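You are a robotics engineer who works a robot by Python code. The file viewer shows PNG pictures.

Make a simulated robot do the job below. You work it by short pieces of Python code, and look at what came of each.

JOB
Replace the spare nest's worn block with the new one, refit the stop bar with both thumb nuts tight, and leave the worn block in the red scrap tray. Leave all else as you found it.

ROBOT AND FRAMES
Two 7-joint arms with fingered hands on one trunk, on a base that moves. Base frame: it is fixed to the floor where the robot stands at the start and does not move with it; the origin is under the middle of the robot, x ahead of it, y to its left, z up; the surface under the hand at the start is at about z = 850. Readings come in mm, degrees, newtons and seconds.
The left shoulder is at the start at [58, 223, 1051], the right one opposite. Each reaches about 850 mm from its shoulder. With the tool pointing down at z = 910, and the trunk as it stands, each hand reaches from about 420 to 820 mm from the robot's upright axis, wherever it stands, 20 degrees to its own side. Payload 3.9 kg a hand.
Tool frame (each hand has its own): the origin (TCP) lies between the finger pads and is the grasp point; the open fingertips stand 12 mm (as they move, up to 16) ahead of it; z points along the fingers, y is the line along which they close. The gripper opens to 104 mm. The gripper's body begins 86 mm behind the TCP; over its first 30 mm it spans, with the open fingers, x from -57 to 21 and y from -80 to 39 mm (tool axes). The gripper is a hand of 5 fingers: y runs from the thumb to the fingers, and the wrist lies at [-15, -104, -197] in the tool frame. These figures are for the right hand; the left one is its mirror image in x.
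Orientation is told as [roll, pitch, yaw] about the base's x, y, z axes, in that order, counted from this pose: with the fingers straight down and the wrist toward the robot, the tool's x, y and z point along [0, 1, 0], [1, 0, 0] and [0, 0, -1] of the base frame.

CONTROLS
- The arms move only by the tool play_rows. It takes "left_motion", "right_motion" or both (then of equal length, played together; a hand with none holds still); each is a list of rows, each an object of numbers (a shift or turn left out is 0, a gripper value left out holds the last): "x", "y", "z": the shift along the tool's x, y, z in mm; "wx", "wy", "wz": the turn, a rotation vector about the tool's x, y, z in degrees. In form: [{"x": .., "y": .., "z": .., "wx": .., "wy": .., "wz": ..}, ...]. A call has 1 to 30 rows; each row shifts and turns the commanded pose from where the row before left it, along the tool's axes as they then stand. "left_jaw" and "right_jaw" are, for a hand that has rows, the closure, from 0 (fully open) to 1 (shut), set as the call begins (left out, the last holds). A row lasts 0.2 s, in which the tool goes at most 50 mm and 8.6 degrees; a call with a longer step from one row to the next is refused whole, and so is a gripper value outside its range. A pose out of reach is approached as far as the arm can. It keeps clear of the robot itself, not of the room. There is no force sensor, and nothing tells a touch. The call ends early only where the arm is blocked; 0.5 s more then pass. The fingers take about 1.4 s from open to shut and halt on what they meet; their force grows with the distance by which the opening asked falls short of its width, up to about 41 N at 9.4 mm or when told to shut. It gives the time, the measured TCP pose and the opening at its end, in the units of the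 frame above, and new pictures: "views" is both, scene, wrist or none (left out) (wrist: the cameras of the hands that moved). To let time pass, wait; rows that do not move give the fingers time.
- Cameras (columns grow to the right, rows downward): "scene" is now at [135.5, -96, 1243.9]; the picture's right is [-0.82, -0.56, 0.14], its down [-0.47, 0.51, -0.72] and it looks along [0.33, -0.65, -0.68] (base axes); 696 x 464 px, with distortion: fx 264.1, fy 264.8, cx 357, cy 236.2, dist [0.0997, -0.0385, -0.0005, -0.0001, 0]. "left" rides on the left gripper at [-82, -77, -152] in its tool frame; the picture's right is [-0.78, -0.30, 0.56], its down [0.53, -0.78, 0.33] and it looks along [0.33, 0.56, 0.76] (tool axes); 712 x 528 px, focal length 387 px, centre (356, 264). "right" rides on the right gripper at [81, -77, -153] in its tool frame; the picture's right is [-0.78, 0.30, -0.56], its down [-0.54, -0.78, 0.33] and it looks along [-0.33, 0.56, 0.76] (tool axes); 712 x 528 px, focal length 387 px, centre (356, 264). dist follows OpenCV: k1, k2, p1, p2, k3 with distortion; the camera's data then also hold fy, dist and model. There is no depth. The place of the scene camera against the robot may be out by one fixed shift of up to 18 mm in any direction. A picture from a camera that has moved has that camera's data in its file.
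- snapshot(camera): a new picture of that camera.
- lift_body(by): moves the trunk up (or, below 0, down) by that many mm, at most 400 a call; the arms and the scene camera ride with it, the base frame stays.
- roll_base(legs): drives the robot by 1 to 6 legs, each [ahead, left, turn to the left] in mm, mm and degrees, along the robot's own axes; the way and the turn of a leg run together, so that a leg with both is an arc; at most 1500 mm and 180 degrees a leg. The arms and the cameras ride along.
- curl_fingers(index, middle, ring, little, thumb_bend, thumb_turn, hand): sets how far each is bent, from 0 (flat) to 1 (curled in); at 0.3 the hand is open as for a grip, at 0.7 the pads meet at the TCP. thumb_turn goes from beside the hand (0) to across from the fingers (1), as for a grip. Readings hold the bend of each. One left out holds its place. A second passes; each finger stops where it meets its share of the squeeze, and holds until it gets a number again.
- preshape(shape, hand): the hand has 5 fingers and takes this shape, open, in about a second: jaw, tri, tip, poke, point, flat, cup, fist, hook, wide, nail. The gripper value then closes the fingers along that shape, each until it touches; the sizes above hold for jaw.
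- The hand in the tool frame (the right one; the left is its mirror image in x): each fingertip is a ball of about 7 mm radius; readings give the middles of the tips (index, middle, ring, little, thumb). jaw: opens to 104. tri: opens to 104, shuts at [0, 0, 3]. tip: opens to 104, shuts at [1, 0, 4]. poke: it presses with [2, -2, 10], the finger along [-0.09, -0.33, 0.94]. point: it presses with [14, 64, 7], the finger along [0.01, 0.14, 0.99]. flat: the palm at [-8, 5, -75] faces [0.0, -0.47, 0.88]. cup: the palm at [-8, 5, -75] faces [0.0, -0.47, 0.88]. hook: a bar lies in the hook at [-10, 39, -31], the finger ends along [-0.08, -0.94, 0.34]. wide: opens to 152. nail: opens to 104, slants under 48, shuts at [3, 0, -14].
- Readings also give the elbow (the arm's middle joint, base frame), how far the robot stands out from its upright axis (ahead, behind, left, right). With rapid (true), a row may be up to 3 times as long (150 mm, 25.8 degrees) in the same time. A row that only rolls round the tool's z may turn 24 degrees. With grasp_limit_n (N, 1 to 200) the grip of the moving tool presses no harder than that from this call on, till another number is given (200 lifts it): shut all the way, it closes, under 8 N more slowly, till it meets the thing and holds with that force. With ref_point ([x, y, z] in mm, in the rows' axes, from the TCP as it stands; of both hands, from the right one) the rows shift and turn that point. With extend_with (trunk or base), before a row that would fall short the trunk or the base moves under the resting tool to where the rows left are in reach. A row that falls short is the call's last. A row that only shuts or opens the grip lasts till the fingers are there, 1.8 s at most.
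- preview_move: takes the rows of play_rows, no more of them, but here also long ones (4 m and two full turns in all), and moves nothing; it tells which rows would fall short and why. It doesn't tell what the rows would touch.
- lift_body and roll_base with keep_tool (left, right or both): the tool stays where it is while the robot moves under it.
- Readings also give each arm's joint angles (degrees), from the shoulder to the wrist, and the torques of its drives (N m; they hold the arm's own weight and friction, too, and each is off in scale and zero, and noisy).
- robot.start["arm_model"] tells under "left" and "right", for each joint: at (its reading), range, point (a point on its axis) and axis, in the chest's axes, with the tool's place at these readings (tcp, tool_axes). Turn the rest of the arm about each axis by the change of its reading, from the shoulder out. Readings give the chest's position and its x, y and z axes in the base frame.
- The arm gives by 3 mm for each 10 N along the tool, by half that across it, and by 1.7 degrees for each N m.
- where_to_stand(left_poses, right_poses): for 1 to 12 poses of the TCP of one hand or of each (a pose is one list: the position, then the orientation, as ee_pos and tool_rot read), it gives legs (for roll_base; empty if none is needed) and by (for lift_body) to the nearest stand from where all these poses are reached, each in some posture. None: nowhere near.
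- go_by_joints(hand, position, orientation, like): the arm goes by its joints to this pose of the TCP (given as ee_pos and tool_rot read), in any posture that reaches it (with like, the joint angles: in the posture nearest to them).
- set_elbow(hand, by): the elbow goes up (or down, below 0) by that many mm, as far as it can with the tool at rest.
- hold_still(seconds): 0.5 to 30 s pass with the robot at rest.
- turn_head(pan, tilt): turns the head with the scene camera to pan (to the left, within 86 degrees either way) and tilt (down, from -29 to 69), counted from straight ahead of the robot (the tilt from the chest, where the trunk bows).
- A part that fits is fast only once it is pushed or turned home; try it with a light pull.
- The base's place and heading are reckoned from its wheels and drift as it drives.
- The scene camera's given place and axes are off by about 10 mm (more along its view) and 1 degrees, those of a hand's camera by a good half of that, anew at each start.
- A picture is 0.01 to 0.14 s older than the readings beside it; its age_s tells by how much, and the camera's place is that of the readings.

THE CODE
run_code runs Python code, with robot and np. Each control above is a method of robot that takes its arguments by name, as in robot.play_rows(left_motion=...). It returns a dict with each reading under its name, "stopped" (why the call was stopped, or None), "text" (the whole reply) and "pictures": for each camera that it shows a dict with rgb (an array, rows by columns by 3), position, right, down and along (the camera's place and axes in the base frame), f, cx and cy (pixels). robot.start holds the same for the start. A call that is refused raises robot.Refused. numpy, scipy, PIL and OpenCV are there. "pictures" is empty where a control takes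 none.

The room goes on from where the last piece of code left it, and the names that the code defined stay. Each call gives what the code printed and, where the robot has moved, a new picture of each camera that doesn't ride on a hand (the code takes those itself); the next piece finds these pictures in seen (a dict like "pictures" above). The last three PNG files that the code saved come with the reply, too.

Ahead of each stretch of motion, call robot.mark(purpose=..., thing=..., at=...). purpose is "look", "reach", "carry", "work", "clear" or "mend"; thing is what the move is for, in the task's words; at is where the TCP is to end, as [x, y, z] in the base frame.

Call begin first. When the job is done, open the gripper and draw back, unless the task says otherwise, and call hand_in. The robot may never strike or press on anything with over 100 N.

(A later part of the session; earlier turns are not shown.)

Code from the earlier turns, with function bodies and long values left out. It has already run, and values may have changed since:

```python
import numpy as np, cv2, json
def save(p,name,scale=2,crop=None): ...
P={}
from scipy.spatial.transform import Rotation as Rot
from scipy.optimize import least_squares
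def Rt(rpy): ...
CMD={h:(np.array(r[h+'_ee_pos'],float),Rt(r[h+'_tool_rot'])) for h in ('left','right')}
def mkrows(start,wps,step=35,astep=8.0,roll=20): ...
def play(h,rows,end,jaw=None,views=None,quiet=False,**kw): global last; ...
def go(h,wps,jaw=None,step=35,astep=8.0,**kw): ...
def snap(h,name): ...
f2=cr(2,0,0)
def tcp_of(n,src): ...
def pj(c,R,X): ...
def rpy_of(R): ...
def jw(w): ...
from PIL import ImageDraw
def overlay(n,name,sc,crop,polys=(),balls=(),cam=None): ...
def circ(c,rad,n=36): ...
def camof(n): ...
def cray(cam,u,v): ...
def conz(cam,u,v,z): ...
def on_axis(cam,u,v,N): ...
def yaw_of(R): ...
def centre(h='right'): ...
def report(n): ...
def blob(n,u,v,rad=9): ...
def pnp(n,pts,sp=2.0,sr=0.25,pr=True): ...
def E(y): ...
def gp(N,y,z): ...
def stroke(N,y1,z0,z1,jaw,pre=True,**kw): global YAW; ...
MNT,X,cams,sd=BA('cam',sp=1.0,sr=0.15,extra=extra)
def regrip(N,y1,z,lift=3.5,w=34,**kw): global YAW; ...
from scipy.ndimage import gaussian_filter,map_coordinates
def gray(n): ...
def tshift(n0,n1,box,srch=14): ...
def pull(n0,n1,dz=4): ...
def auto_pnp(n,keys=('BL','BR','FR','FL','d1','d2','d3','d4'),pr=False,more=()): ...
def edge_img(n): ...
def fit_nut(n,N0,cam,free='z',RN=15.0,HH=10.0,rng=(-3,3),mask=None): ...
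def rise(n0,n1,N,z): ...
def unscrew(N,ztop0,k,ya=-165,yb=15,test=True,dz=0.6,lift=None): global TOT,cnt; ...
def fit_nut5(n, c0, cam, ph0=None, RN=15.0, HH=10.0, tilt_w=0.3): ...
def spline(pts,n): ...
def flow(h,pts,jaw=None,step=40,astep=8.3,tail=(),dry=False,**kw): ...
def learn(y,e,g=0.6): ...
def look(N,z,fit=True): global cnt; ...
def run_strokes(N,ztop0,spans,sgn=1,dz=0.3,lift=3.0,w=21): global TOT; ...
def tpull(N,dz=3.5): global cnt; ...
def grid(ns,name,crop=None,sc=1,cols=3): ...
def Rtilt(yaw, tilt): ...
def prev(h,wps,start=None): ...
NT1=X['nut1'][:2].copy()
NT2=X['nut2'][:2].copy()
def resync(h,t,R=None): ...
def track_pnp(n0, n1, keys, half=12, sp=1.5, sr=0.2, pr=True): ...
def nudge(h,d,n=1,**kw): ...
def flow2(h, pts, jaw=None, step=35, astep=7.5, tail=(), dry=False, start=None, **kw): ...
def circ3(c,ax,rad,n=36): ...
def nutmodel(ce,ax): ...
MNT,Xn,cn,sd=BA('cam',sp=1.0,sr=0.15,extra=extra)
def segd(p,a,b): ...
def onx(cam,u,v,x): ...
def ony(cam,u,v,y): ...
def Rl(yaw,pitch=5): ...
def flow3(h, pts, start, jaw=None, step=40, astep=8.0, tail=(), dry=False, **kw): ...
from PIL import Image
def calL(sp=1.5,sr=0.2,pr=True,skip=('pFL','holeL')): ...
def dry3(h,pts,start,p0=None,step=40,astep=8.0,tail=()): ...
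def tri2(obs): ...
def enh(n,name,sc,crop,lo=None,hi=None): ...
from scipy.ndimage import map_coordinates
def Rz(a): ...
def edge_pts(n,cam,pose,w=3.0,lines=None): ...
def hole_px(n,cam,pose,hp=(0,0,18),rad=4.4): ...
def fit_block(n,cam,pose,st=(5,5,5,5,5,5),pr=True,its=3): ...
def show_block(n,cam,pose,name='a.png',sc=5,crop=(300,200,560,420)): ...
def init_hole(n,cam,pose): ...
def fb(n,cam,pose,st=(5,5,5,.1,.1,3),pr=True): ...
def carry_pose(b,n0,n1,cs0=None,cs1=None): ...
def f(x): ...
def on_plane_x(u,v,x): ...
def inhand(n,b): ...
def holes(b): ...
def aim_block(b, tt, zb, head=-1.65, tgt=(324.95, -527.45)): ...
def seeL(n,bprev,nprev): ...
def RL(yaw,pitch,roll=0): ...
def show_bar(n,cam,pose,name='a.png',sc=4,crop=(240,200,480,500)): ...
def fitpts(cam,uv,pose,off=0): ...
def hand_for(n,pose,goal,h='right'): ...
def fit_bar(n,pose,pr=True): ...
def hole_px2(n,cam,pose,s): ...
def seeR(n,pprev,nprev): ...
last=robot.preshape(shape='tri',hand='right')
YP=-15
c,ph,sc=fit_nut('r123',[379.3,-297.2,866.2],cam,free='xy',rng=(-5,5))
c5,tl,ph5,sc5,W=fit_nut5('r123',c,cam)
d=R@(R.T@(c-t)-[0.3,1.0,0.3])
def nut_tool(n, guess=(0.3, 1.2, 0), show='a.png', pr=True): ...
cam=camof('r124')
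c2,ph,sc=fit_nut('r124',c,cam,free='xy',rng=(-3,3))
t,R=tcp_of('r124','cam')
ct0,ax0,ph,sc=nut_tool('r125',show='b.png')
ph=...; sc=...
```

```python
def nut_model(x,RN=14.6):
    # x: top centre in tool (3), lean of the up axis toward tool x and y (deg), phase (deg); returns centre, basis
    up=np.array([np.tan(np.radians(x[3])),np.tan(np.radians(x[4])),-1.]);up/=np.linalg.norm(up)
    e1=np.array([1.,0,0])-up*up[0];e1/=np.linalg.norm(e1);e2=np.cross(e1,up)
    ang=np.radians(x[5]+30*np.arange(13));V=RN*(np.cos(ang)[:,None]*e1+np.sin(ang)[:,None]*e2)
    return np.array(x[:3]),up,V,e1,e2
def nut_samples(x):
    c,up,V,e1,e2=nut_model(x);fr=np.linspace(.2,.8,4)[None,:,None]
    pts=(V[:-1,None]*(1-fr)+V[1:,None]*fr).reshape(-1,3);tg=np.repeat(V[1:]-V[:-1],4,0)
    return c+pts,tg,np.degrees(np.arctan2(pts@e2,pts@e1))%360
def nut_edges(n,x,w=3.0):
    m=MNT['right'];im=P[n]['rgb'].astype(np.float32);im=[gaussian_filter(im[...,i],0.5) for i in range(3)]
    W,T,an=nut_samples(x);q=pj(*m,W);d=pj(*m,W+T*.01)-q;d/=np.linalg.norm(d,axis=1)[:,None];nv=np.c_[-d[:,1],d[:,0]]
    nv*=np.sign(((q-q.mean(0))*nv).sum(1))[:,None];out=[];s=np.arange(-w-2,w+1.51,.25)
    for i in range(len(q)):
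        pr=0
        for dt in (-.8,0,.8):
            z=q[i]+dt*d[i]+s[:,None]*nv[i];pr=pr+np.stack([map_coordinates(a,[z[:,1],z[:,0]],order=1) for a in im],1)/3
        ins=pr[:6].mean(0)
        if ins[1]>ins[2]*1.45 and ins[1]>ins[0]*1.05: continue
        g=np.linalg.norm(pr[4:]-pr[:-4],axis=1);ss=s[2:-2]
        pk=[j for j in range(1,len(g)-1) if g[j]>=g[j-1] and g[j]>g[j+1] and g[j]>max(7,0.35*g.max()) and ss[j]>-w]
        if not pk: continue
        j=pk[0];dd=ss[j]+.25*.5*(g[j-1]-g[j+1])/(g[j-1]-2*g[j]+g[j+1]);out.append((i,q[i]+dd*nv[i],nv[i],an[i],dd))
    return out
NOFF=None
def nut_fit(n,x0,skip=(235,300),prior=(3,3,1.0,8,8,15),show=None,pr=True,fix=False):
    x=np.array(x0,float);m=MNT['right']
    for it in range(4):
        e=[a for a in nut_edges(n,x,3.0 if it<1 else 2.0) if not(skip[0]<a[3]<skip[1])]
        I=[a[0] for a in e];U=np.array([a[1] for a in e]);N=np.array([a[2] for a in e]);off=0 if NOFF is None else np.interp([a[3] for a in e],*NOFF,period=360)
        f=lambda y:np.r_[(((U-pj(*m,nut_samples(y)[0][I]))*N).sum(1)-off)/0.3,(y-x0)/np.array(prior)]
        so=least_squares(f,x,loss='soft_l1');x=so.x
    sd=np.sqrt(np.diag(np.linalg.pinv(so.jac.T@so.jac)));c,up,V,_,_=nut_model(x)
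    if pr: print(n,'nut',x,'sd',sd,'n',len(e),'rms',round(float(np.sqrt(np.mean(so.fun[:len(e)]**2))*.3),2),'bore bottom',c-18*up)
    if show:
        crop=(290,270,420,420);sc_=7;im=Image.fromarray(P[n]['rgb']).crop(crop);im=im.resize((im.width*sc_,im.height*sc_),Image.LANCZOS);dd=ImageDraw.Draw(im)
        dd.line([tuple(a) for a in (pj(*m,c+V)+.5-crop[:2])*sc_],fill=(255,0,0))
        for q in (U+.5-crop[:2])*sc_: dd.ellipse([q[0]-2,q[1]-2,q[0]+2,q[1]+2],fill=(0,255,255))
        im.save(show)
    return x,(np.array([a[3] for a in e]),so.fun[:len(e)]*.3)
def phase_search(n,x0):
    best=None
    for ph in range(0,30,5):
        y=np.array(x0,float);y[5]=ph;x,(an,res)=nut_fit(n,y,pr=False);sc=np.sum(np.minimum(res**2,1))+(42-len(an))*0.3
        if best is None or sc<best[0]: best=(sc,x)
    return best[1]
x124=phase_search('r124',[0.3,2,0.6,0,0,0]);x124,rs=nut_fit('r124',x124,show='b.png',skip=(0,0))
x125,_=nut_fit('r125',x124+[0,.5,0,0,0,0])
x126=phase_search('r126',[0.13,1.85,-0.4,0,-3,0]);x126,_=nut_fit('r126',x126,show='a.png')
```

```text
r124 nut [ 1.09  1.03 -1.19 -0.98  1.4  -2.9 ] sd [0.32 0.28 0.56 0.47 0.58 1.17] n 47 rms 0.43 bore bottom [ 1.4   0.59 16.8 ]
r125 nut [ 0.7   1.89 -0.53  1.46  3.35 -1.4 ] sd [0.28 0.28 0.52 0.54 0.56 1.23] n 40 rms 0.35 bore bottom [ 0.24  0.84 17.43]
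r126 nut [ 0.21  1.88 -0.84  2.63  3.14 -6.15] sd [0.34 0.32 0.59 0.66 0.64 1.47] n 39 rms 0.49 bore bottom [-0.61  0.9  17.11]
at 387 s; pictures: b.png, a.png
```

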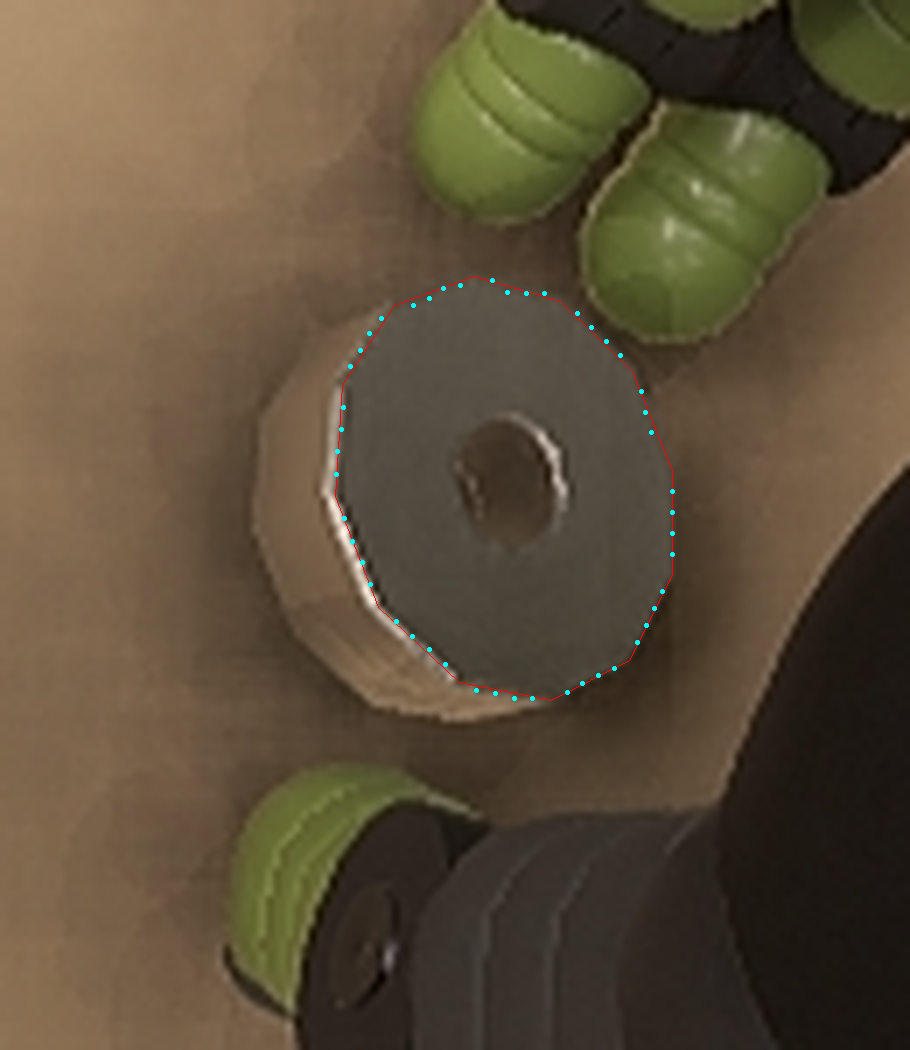

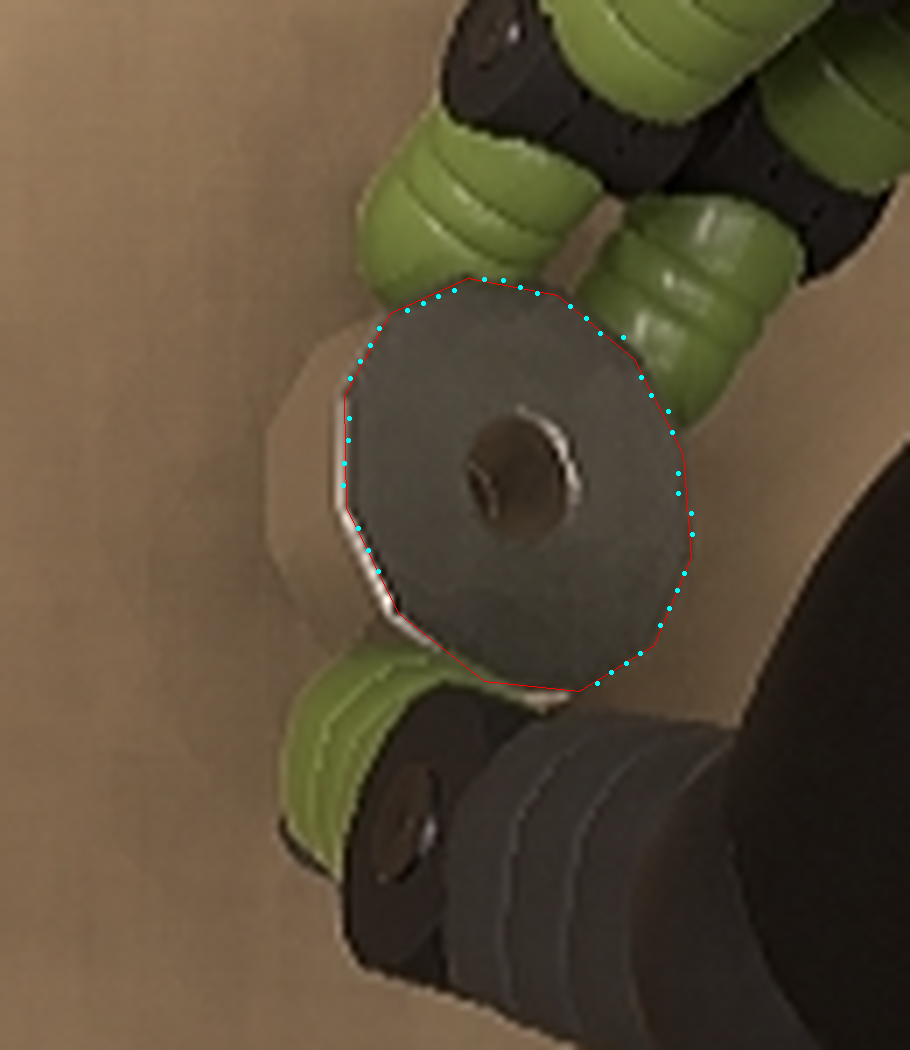

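```python
rowsC=[]
for i in range(56,84):
    n=f'r{i}'
    if n not in P or P[n]['tips'][0,1]>21: continue
    try:
        t,R,used=auto_pnp(n)
    except Exception as e: continue
    if len(used)<3: continue
    N=NT1 if abs(t[1]-NT1[1])<10 else NT2
    g=R.T@(np.r_[N,t[2]]-t)
    x=phase_search(n,[g[0],g[1],0,0,0,0]);x,(an,res)=nut_fit(n,x,pr=False)
    cam=cams[n];u,v=pj(*MNT['right'],x[:3])[0];pa=on_axis(cam,u,v,N);pt=R.T@(pa-t)
    lat=pt-R.T@(np.r_[N,pa[2]]-t);upt=R.T@[0,0,1.]
    print(n,round(rpy_of(R)[2]),'ztop',round(pa[2],1),'true in tool',pt.round(1),'fit-true',(x[:3]-pt).round(1),'lat',lat[:2].round(1),'tilt bias',(x[3:5]-np.degrees(upt[:2])).round(1),'rms',np.sqrt(np.mean(res**2)).round(2),len(an),len(used))
```

```text
r56 -46 ztop 897.5 true in tool [ 5.6  4.4 -3.7] fit-true [ 1.4 -1.5 -2.7] lat [0.1 0.1] tilt bias [0.7 3.3] rms 0.79 38 5
r58 -43 ztop 898.3 true in tool [ 2.5  1.4 -1.5] fit-true [ 0.8 -0.8 -1.5] lat [0.2 0.2] tilt bias [1.6 3. ] rms 0.48 38 4
r62 14 ztop 899.2 true in tool [-2.5  0.7 -2.3] fit-true [-0.8  0.8  1.4] lat [0.3 0.3] tilt bias [1.2 1.3] rms 0.57 37 3
r64 15 ztop 899.4 true in tool [-1.   0.9 -0.4] fit-true [-1.1  1.   1.9] lat [0.1 0.1] tilt bias [2.2 1.6] rms 0.48 39 3
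r66 15 ztop 900.2 true in tool [ 1.9  0.1 -0.4] fit-true [-0.1  0.1  0.1] lat [-0.1 -0.1] tilt bias [0.3 1.7] rms 0.44 39 3
r68 14 ztop 900.5 true in tool [ 0.   0.9 -1.1] fit-true [ 0.9 -0.9 -1.7] lat [0. 0.] tilt bias [-1.3  2.4] rms 0.47 39 3
r70 15 ztop 901.3 true in tool [ 1.   0.7 -1.9] fit-true [ 1.  -1.  -1.9] lat [0.1 0.1] tilt bias [-0.9  1.6] rms 0.44 39 3
r72 15 ztop 901.8 true in tool [-0.   1.3 -1.9] fit-true [-0.3  0.3  0.5] lat [-0. -0.] tilt bias [0.6 1.5] rms 0.41 38 3
r74 15 ztop 902.2 true in tool [ 1.4  0.3 -1.2] fit-true [ 0.4 -0.4 -0.8] lat [-0.1 -0.1] tilt bias [-0.5  1.5] rms 0.44 40 3
r76 15 ztop 902.7 true in tool [ 1.2  0.3 -2.4] fit-true [ 1.  -1.  -1.8] lat [-0. -0.] tilt bias [-1.1  1.2] rms 0.61 40 3
r78 15 ztop 903.4 true in tool [ 1.4  1.2 -1.6] fit-true [-0.   0.   0.1] lat [0. 0.] tilt bias [0.7 1.6] rms 0.46 39 3
r80 15 ztop 904.1 true in tool [ 1.4  0.7 -3.5] fit-true [ 1.4 -1.4 -2.5] lat [0. 0.] tilt bias [-1.4  1. ] rms 0.6 40 3
r82 14 ztop 902.5 true in tool [ 0.8 -0.9 -2.1] fit-true [-1.5  1.4  2.7] lat [-0.6 -0.6] tilt bias [ 4.3 16.1] rms 0.88 16 3
r83 14 ztop 901.9 true in tool [ 1.  -1.5  2. ] fit-true [ 1.6 -1.5 -3. ] lat [-1.1 -1.1] tilt bias [-0.2 10.6] rms 0.85 17 3
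at 387 s; pictures: none, as the robot has not moved
```

```python
N=np.array([371.75,-461.4]);BORE=np.array([-0.8,1.85,17.9])
def over(N,yaw,zb,bore,e=(0,0,0)):
    R=Rt([0,0,yaw]);return np.r_[N,zb]-R@bore-np.array(e),R
p1,_=over(N,15,899,BORE,(-2.4,-0.5,0));p2,R2=over(N,5,892,BORE,(-1.2,-0.5,0.3))
r=flow('right',[[380,-330,912,-9],[375,-420,919,10],[*p1,15]],step=34,tail=[(p2,R2,2)])
def seeN(n,x0,zf=None,show='a.png'):
    snap('right',n);t,R,used=auto_pnp(n)
    x,(an,res)=nut_fit(n,x0,pr=False,show=show)
    print(n,'tcp',t,rpy_of(R),'true-cmd',t-CMD['right'][0],used,'w',last['right_width'],P[n]['tips'][[0,1,4]].tolist())
    print('    nut',x,'rms',np.sqrt(np.mean(res**2)).round(2),len(an),'top in base',t+R@x[:3]-np.r_[N,0])
    return t,R,x
t,R,x127=seeN('r127',x126)
print('bore',t+R@BORE-np.r_[N,887.3])
save(P['r127'],'b.png',2)
```

```text
t 389.3 right pos [ 368.8 -461.7  910.3] rot [-0.1  0.1  4.7] w 21.8 | err [-2.24 -1.44  0.7 ] [-0.11  0.09 -0.3 ] stopped None
    q [ 106.1   38.5 -122.7  129.9 -138.1   53.8  -95.3] elbow [ 143.3 -730.5 1240. ]
r127 tcp [ 367.82 -462.47  910.72] [0.09 0.08 4.76] true-cmd [-3.22 -2.21  1.12] ['BL', 'FL'] w 21.8 [[9.3, 16.5, 4.1], [-8.7, 18.8, 3.8], [-0.4, -19.8, 2.1]]
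    nut [ 0.33  0.92 -1.27  1.52  2.56 -5.61] rms 0.44 40 top in base [ -3.04  -0.67 911.99]
bore [-2.05 -1.69  5.52]
at 389 s; pictures: scene, a.png, b.png
```

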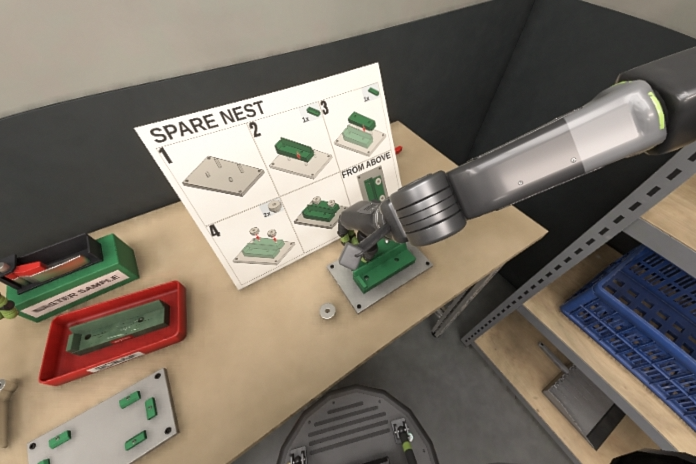

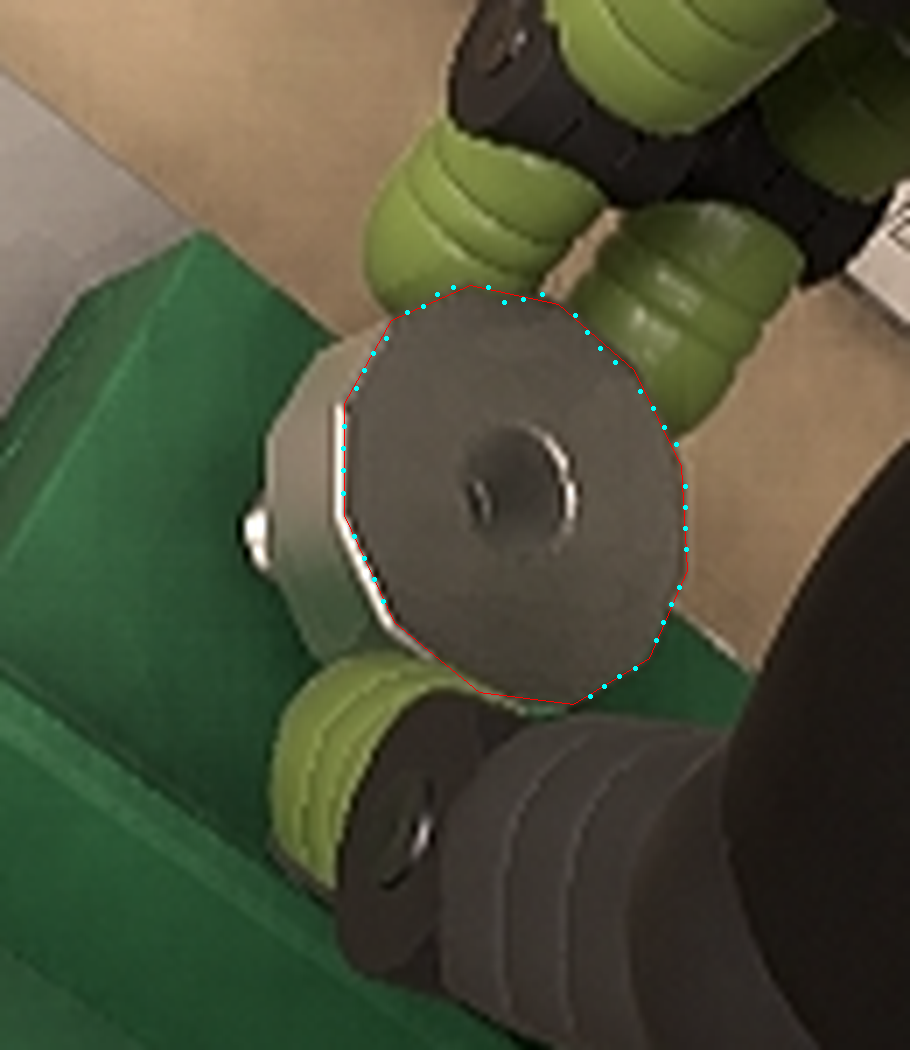

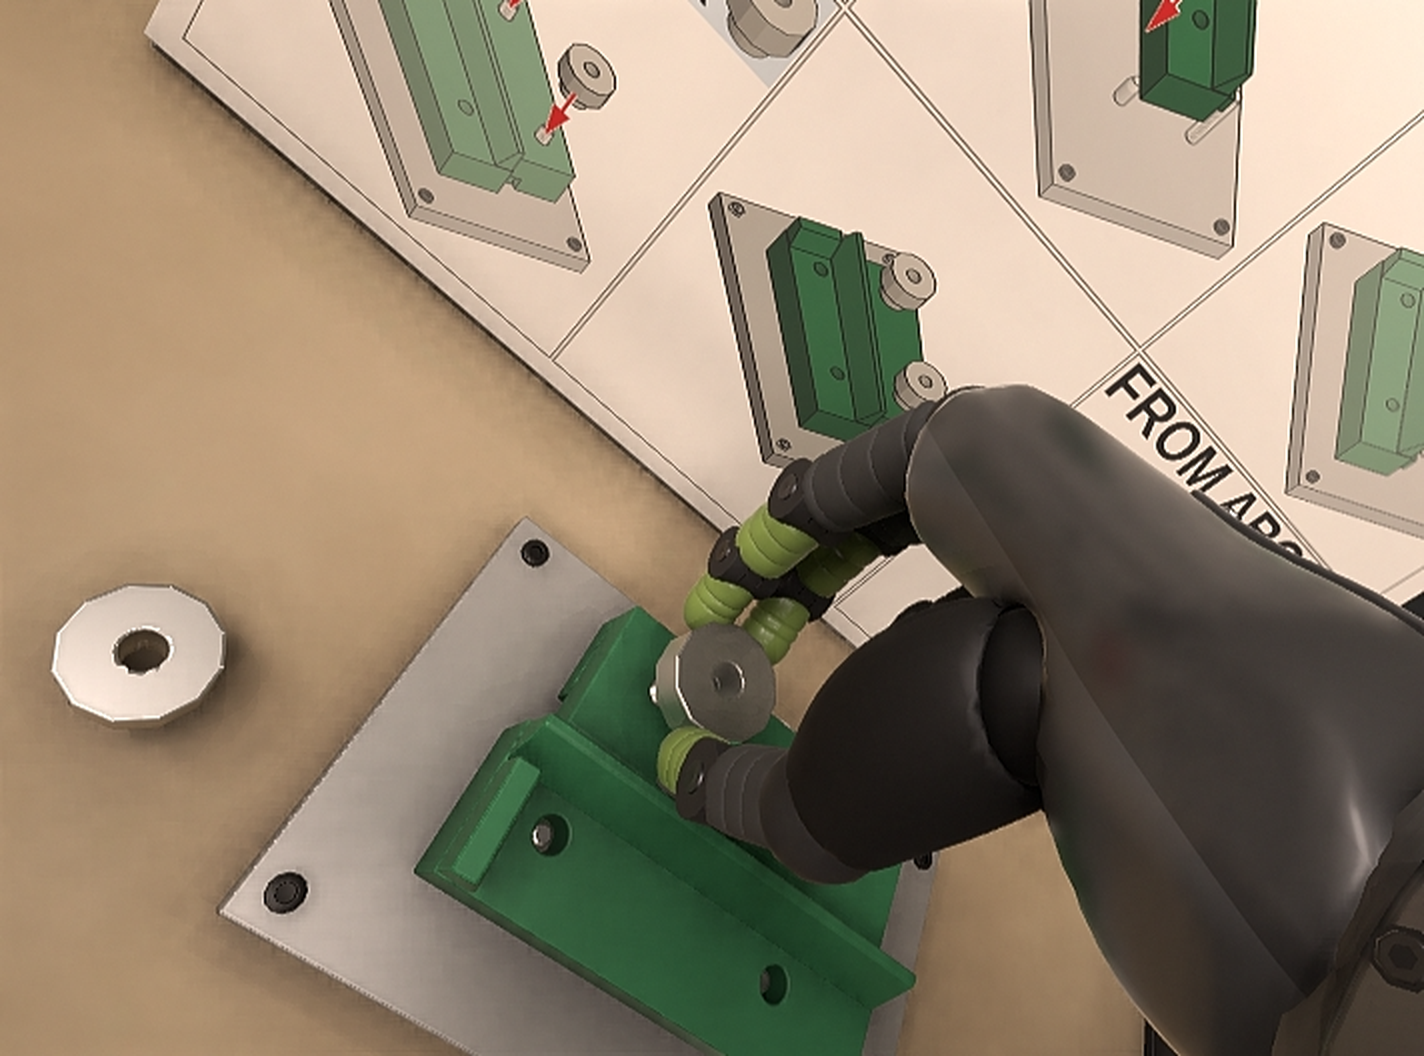

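```python
A=np.array([X[k] for k in ('d1','d2','d3','d4','dn1','dn2','e1','e2','four','cIn')]);cc=A.mean(0);nn=np.linalg.svd(A-cc)[2][2];print(nn,((A-cc)@nn).round(1))
def on_card(cam,u,v):
    c,w=cray(cam,u,v);return c+w*((cc-c)@nn)/(w@nn)
cand={'d5':(648,393),'d6':(848,384),'d7':(922,262),'d8':(427,129),'d9':(651,112),'d10':(163,329),'d11':(350,318),'d12':(382,190)}
for k,p in cand.items():
    uv=blob('l2',*f2(*p),5);Xk=on_card(cams['l2'],*uv);obs=[(cams['l2'],*uv)]
    for n in ('l3','l4','l7','l22','r116','r122'):
        q=pj(*cams[n],Xk)[0]
        if 10<q[0]<700 and 10<q[1]<518 and gray(n)[int(q[1])-8:int(q[1])+8,int(q[0])-8:int(q[0])+8].mean()>90:
            b=blob(n,*q,5 if n[0]=='l' else 7)
            if np.linalg.norm(b-q)<2.5: obs.append((cams[n],*b))
    pts=np.array([on_card(*o) for o in obs]);X[k]=pts.mean(0);print(k,X[k],len(obs),pts.std(0).round(2),tri2(obs)[0] if len(obs)>2 else '')
X['FL']=np.array([292.35,-411.05,858.6])
c=cams['r127']
for k in cand:
    q=pj(*c,X[k])[0]
    if 10<q[0]<700 and 10<q[1]<518: print(k,q,np.array(blob('r127',*q,7))-q)
```

```text
[-0.87  0.02  0.5 ] [-0.4  0.1 -0.1  0.1  0.   0.1  0.3  0.  -0.2 -0. ]
d5 [ 490.7  -397.3   925.19] 2 [0.19 0.48 0.32] 
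d6 [ 468.23 -458.34  888.17] 4 [0.43 0.3  0.75] [ 468.67 -458.45  886.93]
d7 [ 477.71 -503.2   906.05] 7 [0.16 0.34 0.27] [ 478.15 -503.26  905.5 ]
d8 [ 547.53 -399.15 1023.79] 5 [0.12 0.21 0.19] [ 549.32 -398.26 1023.56]
d9 [ 524.92 -460.78  986.55] 5 [0.09 0.15 0.15] [ 526.16 -460.38  986.21]
d10 [ 559.74 -266.26 1040.72] 1 [0. 0. 0.] 
d11 [ 536.94 -328.09 1003.16] 4 [0.2  0.16 0.35] [ 539.64 -326.08 1002.5 ]
d12 [ 546.65 -372.13 1021.4 ] 4 [0.14 0.2  0.23] [ 548.95 -370.8  1021.  ]
d5 [368.2  104.57] [-0.17 -0.44]
d6 [391.44 221.11] [0.   0.71]
d7 [459.03 242.6 ] [-7.03 -2.1 ]
d9 [532.59  86.01] [ 0.31 -0.2 ]
at 389 s; pictures: none, as the robot has not moved
```

```python
auto_pnp.__defaults__=(('BL','BR','FR','FL','d1','d2','d3','d4','d5','d6','d9'),False,())
def bore_of(x,zt=-0.1):
    ray=(x[:3]-MNT['right'][0]);top=x[:3]+ray*(zt-x[2])/ray[2];tl=np.radians(x[3:5]-[0.4,1.7])
    return top+np.r_[-18*tl,18],top
t,R,used=auto_pnp('r127',pr=True);BORE,_=bore_of(x127);e=t+R@BORE-np.r_[N,887.3];print(BORE,e)
r=nudge('right',[-e[0],-e[1],2.0-e[2]],1)
t,R,x128=seeN('r128',x127);BORE,_=bore_of(x128);e=t+R@BORE-np.r_[N,887.3];print(BORE,e)
```

```text
r127 pnp [ 367.7  -462.35  910.67] [0.09 0.1  4.72] delta [ 0.5   0.53 -0.72 -0.    0.04  0.09] res [-0.21 -0.25  0.18  0.13 -0.09  0.03]
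['BL', 'FL', 'd9']
[-0.66  1.27 17.9 ] [-2.77 -1.48  5.47]
t 390.0 right pos [ 372.  -461.2  907.2] rot [-0.1  0.1  4.8] w 22.6 | err [-1.8  -2.41  1.07] [-0.11  0.09 -0.2 ] stopped None
    q [ 105.4   37.8 -122.6  129.2 -138.5   53.7  -95.1] elbow [ 149.4 -730.6 1237.5]
r128 tcp [ 370.29 -460.99  907.16] [0.08 0.2  4.7 ] true-cmd [-3.51 -2.2   1.03] ['BL', 'FL', 'd9'] w 22.6 [[9.3, 16.5, 4.1], [-8.7, 18.8, 3.8], [0.2, -21.0, 3.4]]
    nut [ 0.53  0.89 -1.37 -0.83  3.4  -7.06] rms 0.47 39 top in base [ -0.61   1.   908.53]
[ 0.22  1.03 17.9 ] [-0.51  0.73  1.96]
at 390 s; pictures: scene, a.png
```

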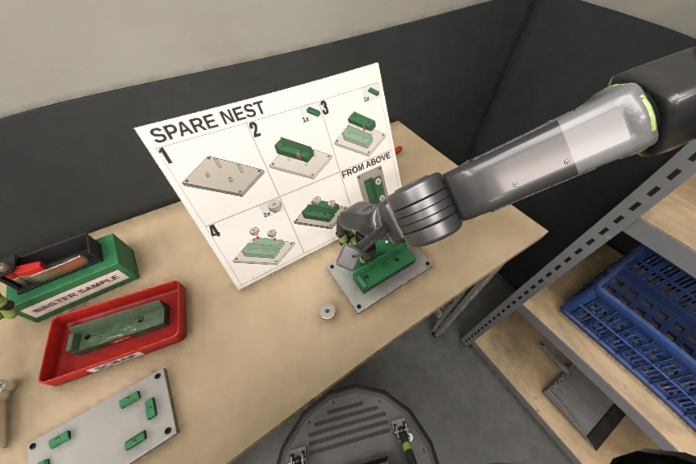

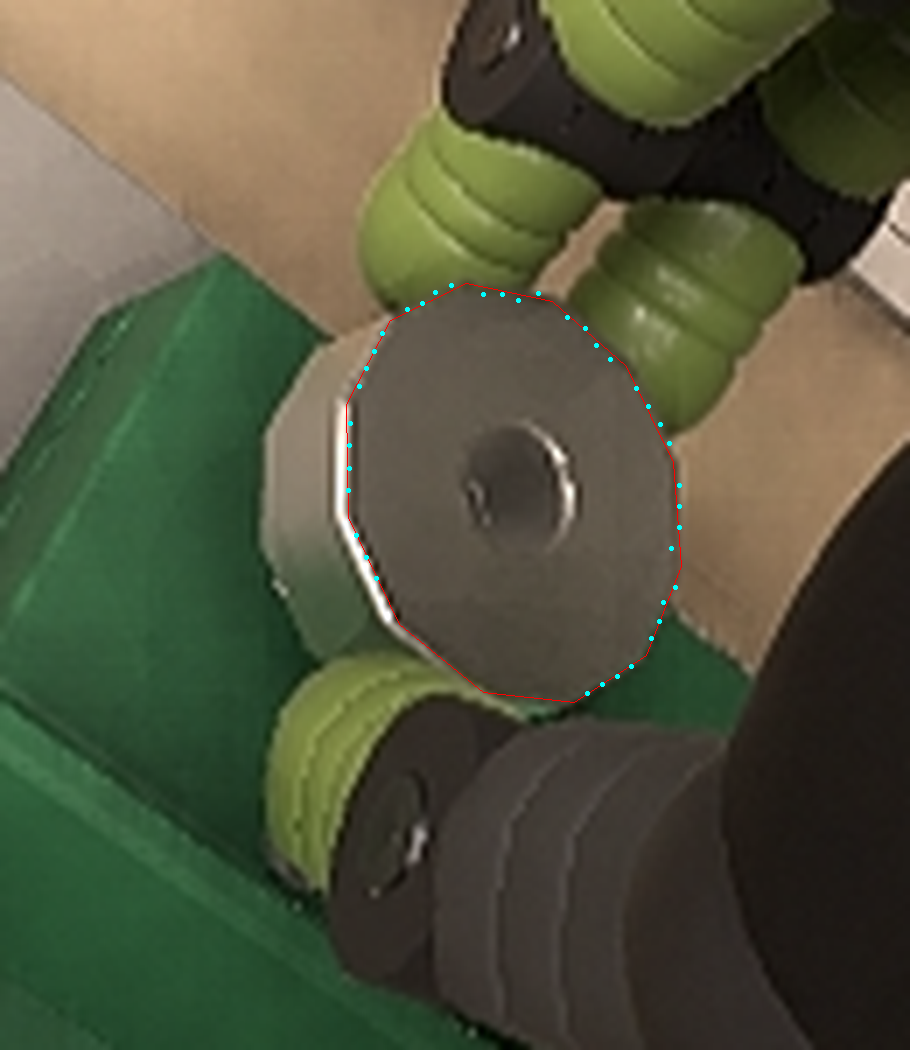

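```python
robot.mark(purpose='work',thing='left thumb nut (screw on)',at=[371,-461.4,898])
r=nudge('right',[0.35,-0.3,-4.6],2)
t,R,x129=seeN('r129',x128);print(tshift('r128','r129',(335,305,392,365)))
def nut_z(n,x): 
    u,v=pj(*MNT['right'],x[:3])[0];pa=on_axis(cams[n],u,v,N);return pa
print(nut_z('r129',x129)-np.r_[N,0])
```

```text
t 390.9 right pos [ 370.  -460.4  904.5] rot [-0.1  0.   4.8] w 22.0 | err [-4.15 -1.31  2.97] [-0.1  -0.01 -0.2 ] stopped None
    q [ 104.8   37.8 -122.7  128.9 -139.2   53.7  -94.9] elbow [ 146.6 -729.6 1234.5]
r129 tcp [ 370.23 -460.78  904.33] [0.05 0.08 4.77] true-cmd [-3.92 -1.69  2.8 ] ['BL', 'FL'] w 22.0 [[9.3, 16.5, 4.1], [-8.7, 18.8, 3.8], [0.2, -21.0, 3.4]]
    nut [ 0.73  0.22 -2.49 -0.67  2.47 -6.86] rms 0.45 39 top in base [ -1.35   1.36 906.82]
(array([0.55, 0.39]), 0.86)
[  0.09   0.1  904.31]
at 391 s; pictures: scene, a.png
```

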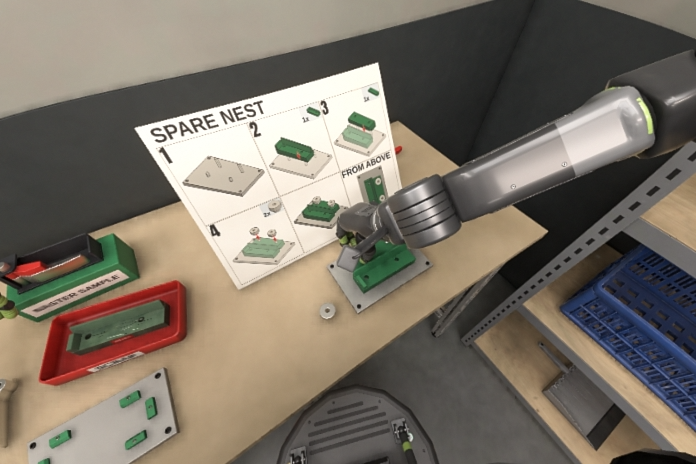

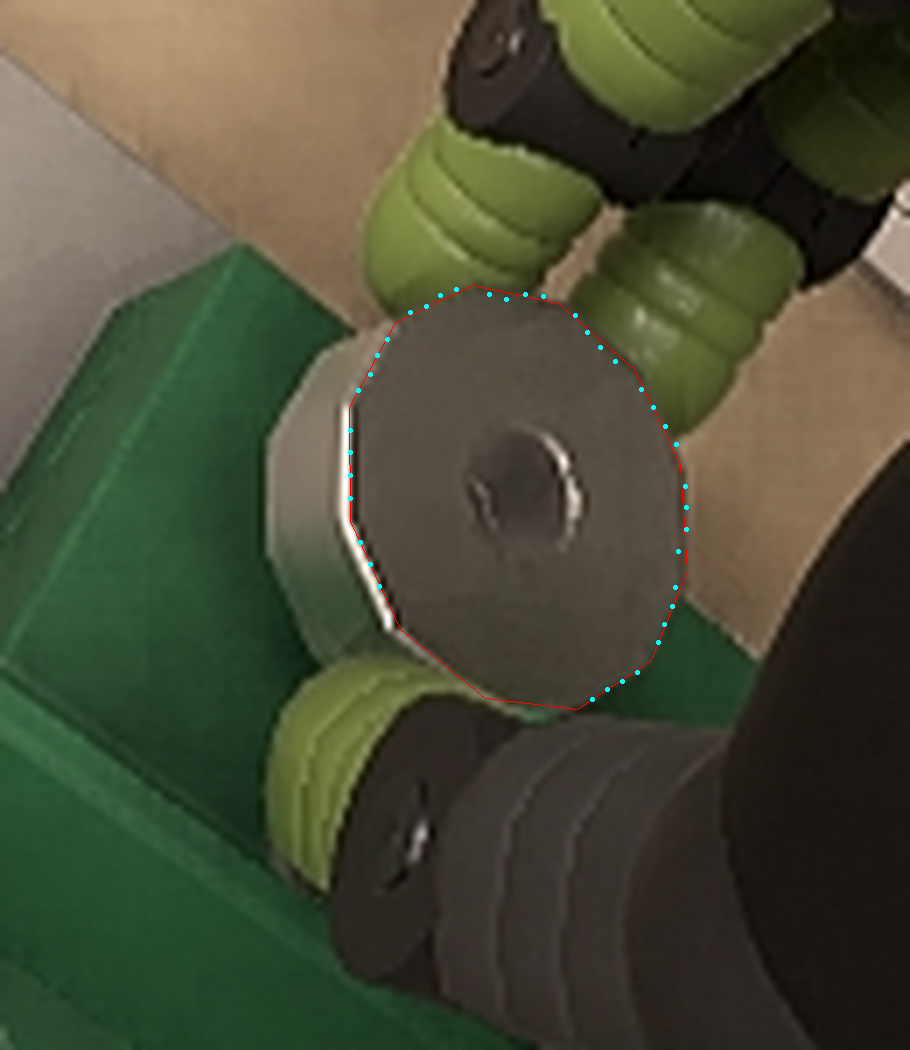

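```python
def turn(dy,d=(0,0,0),c=(-0.3,1.3),jaw=None,pre=0,step=8.5,**kw):
    p,R=CMD['right'];y0=yaw_of(R);cen=p+R@np.r_[c,0];n=int(np.ceil(abs(dy)/step));d=np.array(d,float)
    wps=[(cen+d*i/n-Rt([0,0,y0+dy*i/n])@np.r_[c,0],Rt([0,0,y0+dy*i/n]),1) for i in range(1,n+1)]
    rows,end=mkrows(CMD['right'],wps);return play('right',[{}]*pre+rows,end,jaw=jaw,**kw)
def state(n,x0,show='a.png'):
    t,R,x=seeN(n,x0,show=show);pa=nut_z(n,x);print('    on axis',pa-np.r_[N,0],'axis in tool',R.T@(pa-t),'phase in base',round((rpy_of(R)[2]+90-x[5])%30,1));return t,R,x,pa
r=turn(-45,(0,0,-0.15))
t,R,x130,pa=state('r130',x129)
```

```text
t 392.6 right pos [ 373.2 -458.3  903.2] rot [  0.1  -0.2 -40.2] w 21.7 | err [-1.47 -0.09  1.82] [-0.05 -0.22 -0.2 ] stopped None
    q [  98.5   24.  -114.2  125.7 -129.5   89.6  -54.1] elbow [ 210.7 -682.6 1211.2]
r130 tcp [ 372.43 -459.87  902.43] [  0.07  -0.14 -40.09] true-cmd [-2.25 -1.66  1.05] ['BL', 'FR', 'd3', 'd4', 'd5'] w 21.7 [[9.5, 16.5, 4.4], [-8.7, 18.8, 3.8], [0.2, -21.0, 3.4]]
    nut [ -1.72   0.6   -1.74   1.57   2.62 -13.13] rms 0.5 39 top in base [  0.02  -0.17 904.18]
    on axis [  0.01   0.   904.39] axis in tool [-1.59  0.48 -1.96] phase in base 3.0
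at 393 s; pictures: scene, a.png
```

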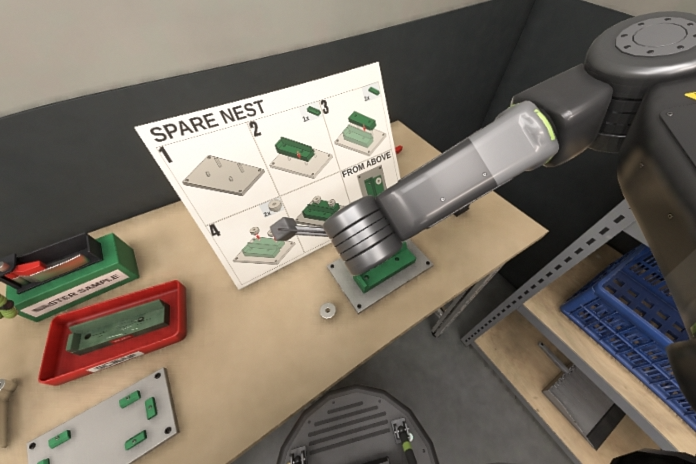

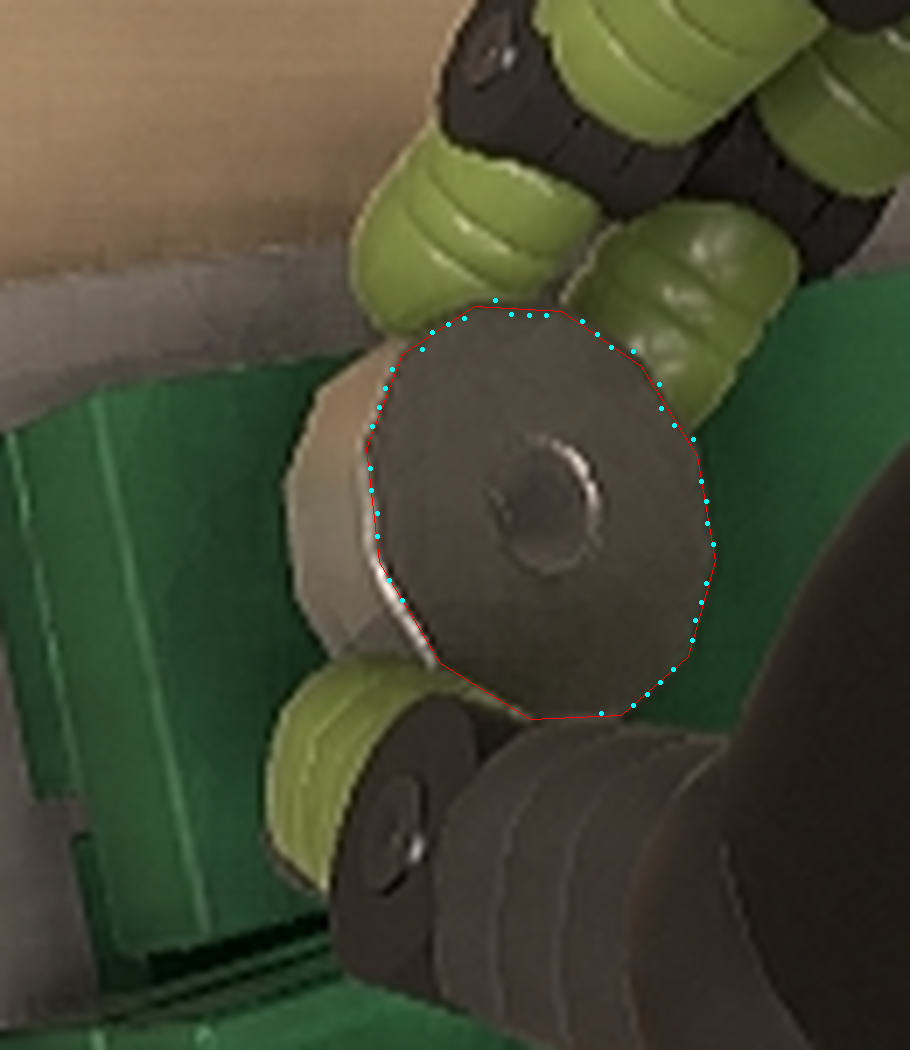

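```python
r=turn(-60,(-3.5,-0.6,0.5))
t,R,x131,pa=state('r131',x130+[1,.5,0,0,0,0])
```

```text
t 394.7 right pos [ 371.6 -460.1  904.1] rot [  -0.1   -0.5 -100. ] w 21.4 | err [-0.9  -1.45  2.22] [-0.48  0.19 -0.  ] stopped None
    q [  98.1    9.8 -111.8  103.7  -94.9  105.2   -9.5] elbow [ 258.2 -611.7 1210.9]
r131 tcp [ 373.05 -459.7   902.86] [   0.05   -0.35 -100.06] true-cmd [ 0.55 -1.06  0.99] ['BL', 'BR', 'FL', 'd1', 'd2'] w 21.4 [[8.8, 17.1, 4.3], [-8.1, 19.1, 4.5], [1.1, -21.0, 3.2]]
    nut [ -0.33   1.09  -2.17   2.19   2.21 -12.42] rms 0.62 39 top in base [  0.79   0.7  905.04]
    on axis [ -0.08   0.11 903.7 ] axis in tool [-1.08  1.81 -0.82] phase in base 2.4
at 395 s; pictures: scene, a.png
```

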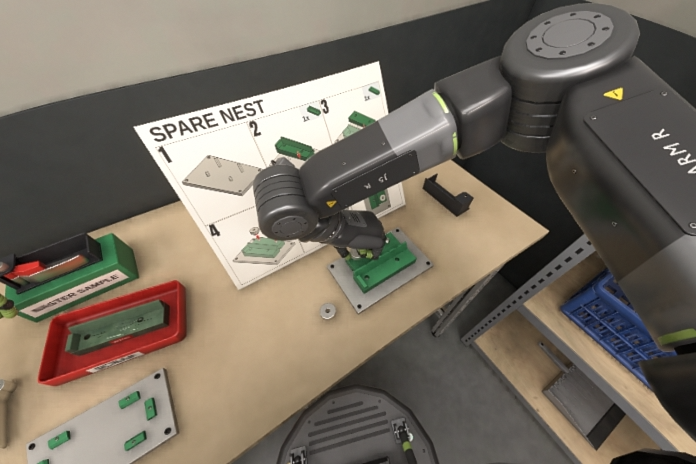

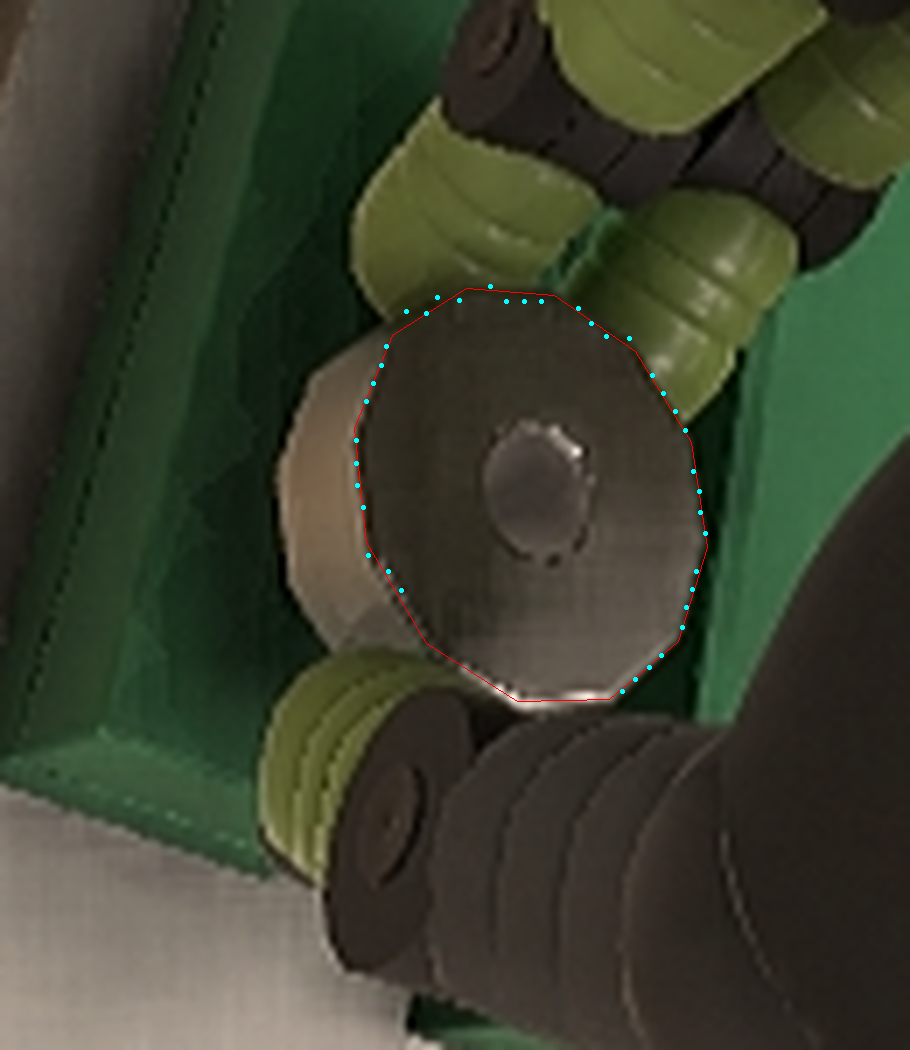

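```python
r=turn(-63,(-1.3,0.2,0.0))
t,R,x132,pa=state('r132',x131,show='b.png')
r=nudge('right',[0,0,3.5],2)
t,R,x133,pa=state('r133',x132)
print(rise('r132','r133',N,903.4))
```

```text
t 396.8 right pos [ 370.6 -460.5  903.3] rot [   0.3   -0.3 -163.1] w 21.1 | err [-1.41 -0.92  1.42] [-0.37  0.2  -0.1 ] stopped None
    q [  95.6   10.5 -110.2   82.4  -65.   103.6   30.2] elbow [ 260.3 -618.  1195.5]
r132 tcp [ 373.41 -462.07  903.36] [   0.3    -0.17 -163.13] true-cmd [ 1.4  -2.48  1.48] ['BL', 'BR', 'FR'] w 21.1 [[8.8, 17.1, 4.3], [-8.2, 18.5, 4.0], [-0.1, -21.0, 3.3]]
    nut [ -3.1    2.27   2.08  -3.25  -1.63 -22.58] rms 0.63 40 top in base [ -1.42   1.62 901.27]
    on axis [  0.35   0.63 903.91] axis in tool [-1.62  0.87 -0.56] phase in base 9.5
t 397.7 right pos [ 370.2 -460.9  905.6] rot [   0.3   -0.2 -162.9] w 22.5 | err [-1.81 -1.32  0.22] [-0.35  0.1   0.1 ] stopped None
    q [  95.8   10.6 -110.1   82.7  -64.9  103.8   30.3] elbow [ 256.  -615.6 1196.8]
r133 tcp [ 373.23 -461.95  905.1 ] [   0.34   -0.26 -162.93] true-cmd [ 1.22 -2.37 -0.28] ['BL', 'BR', 'FR'] w 22.5 [[10.0, 16.2, 3.9], [-8.2, 18.5, 4.0], [-0.1, -21.0, 3.3]]
    nut [ -1.92   1.46   2.67  -0.24   0.38 -21.43] rms 0.58 38 top in base [ -0.49   0.83 902.43]
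    on axis [  0.24   0.43 903.52] axis in tool [-1.32  0.88  1.57] phase in base 8.5
(np.float64(1.8054898554640149), np.float64(-0.03730671515552331), 4)
at 398 s; pictures: scene, b.png, a.png
```

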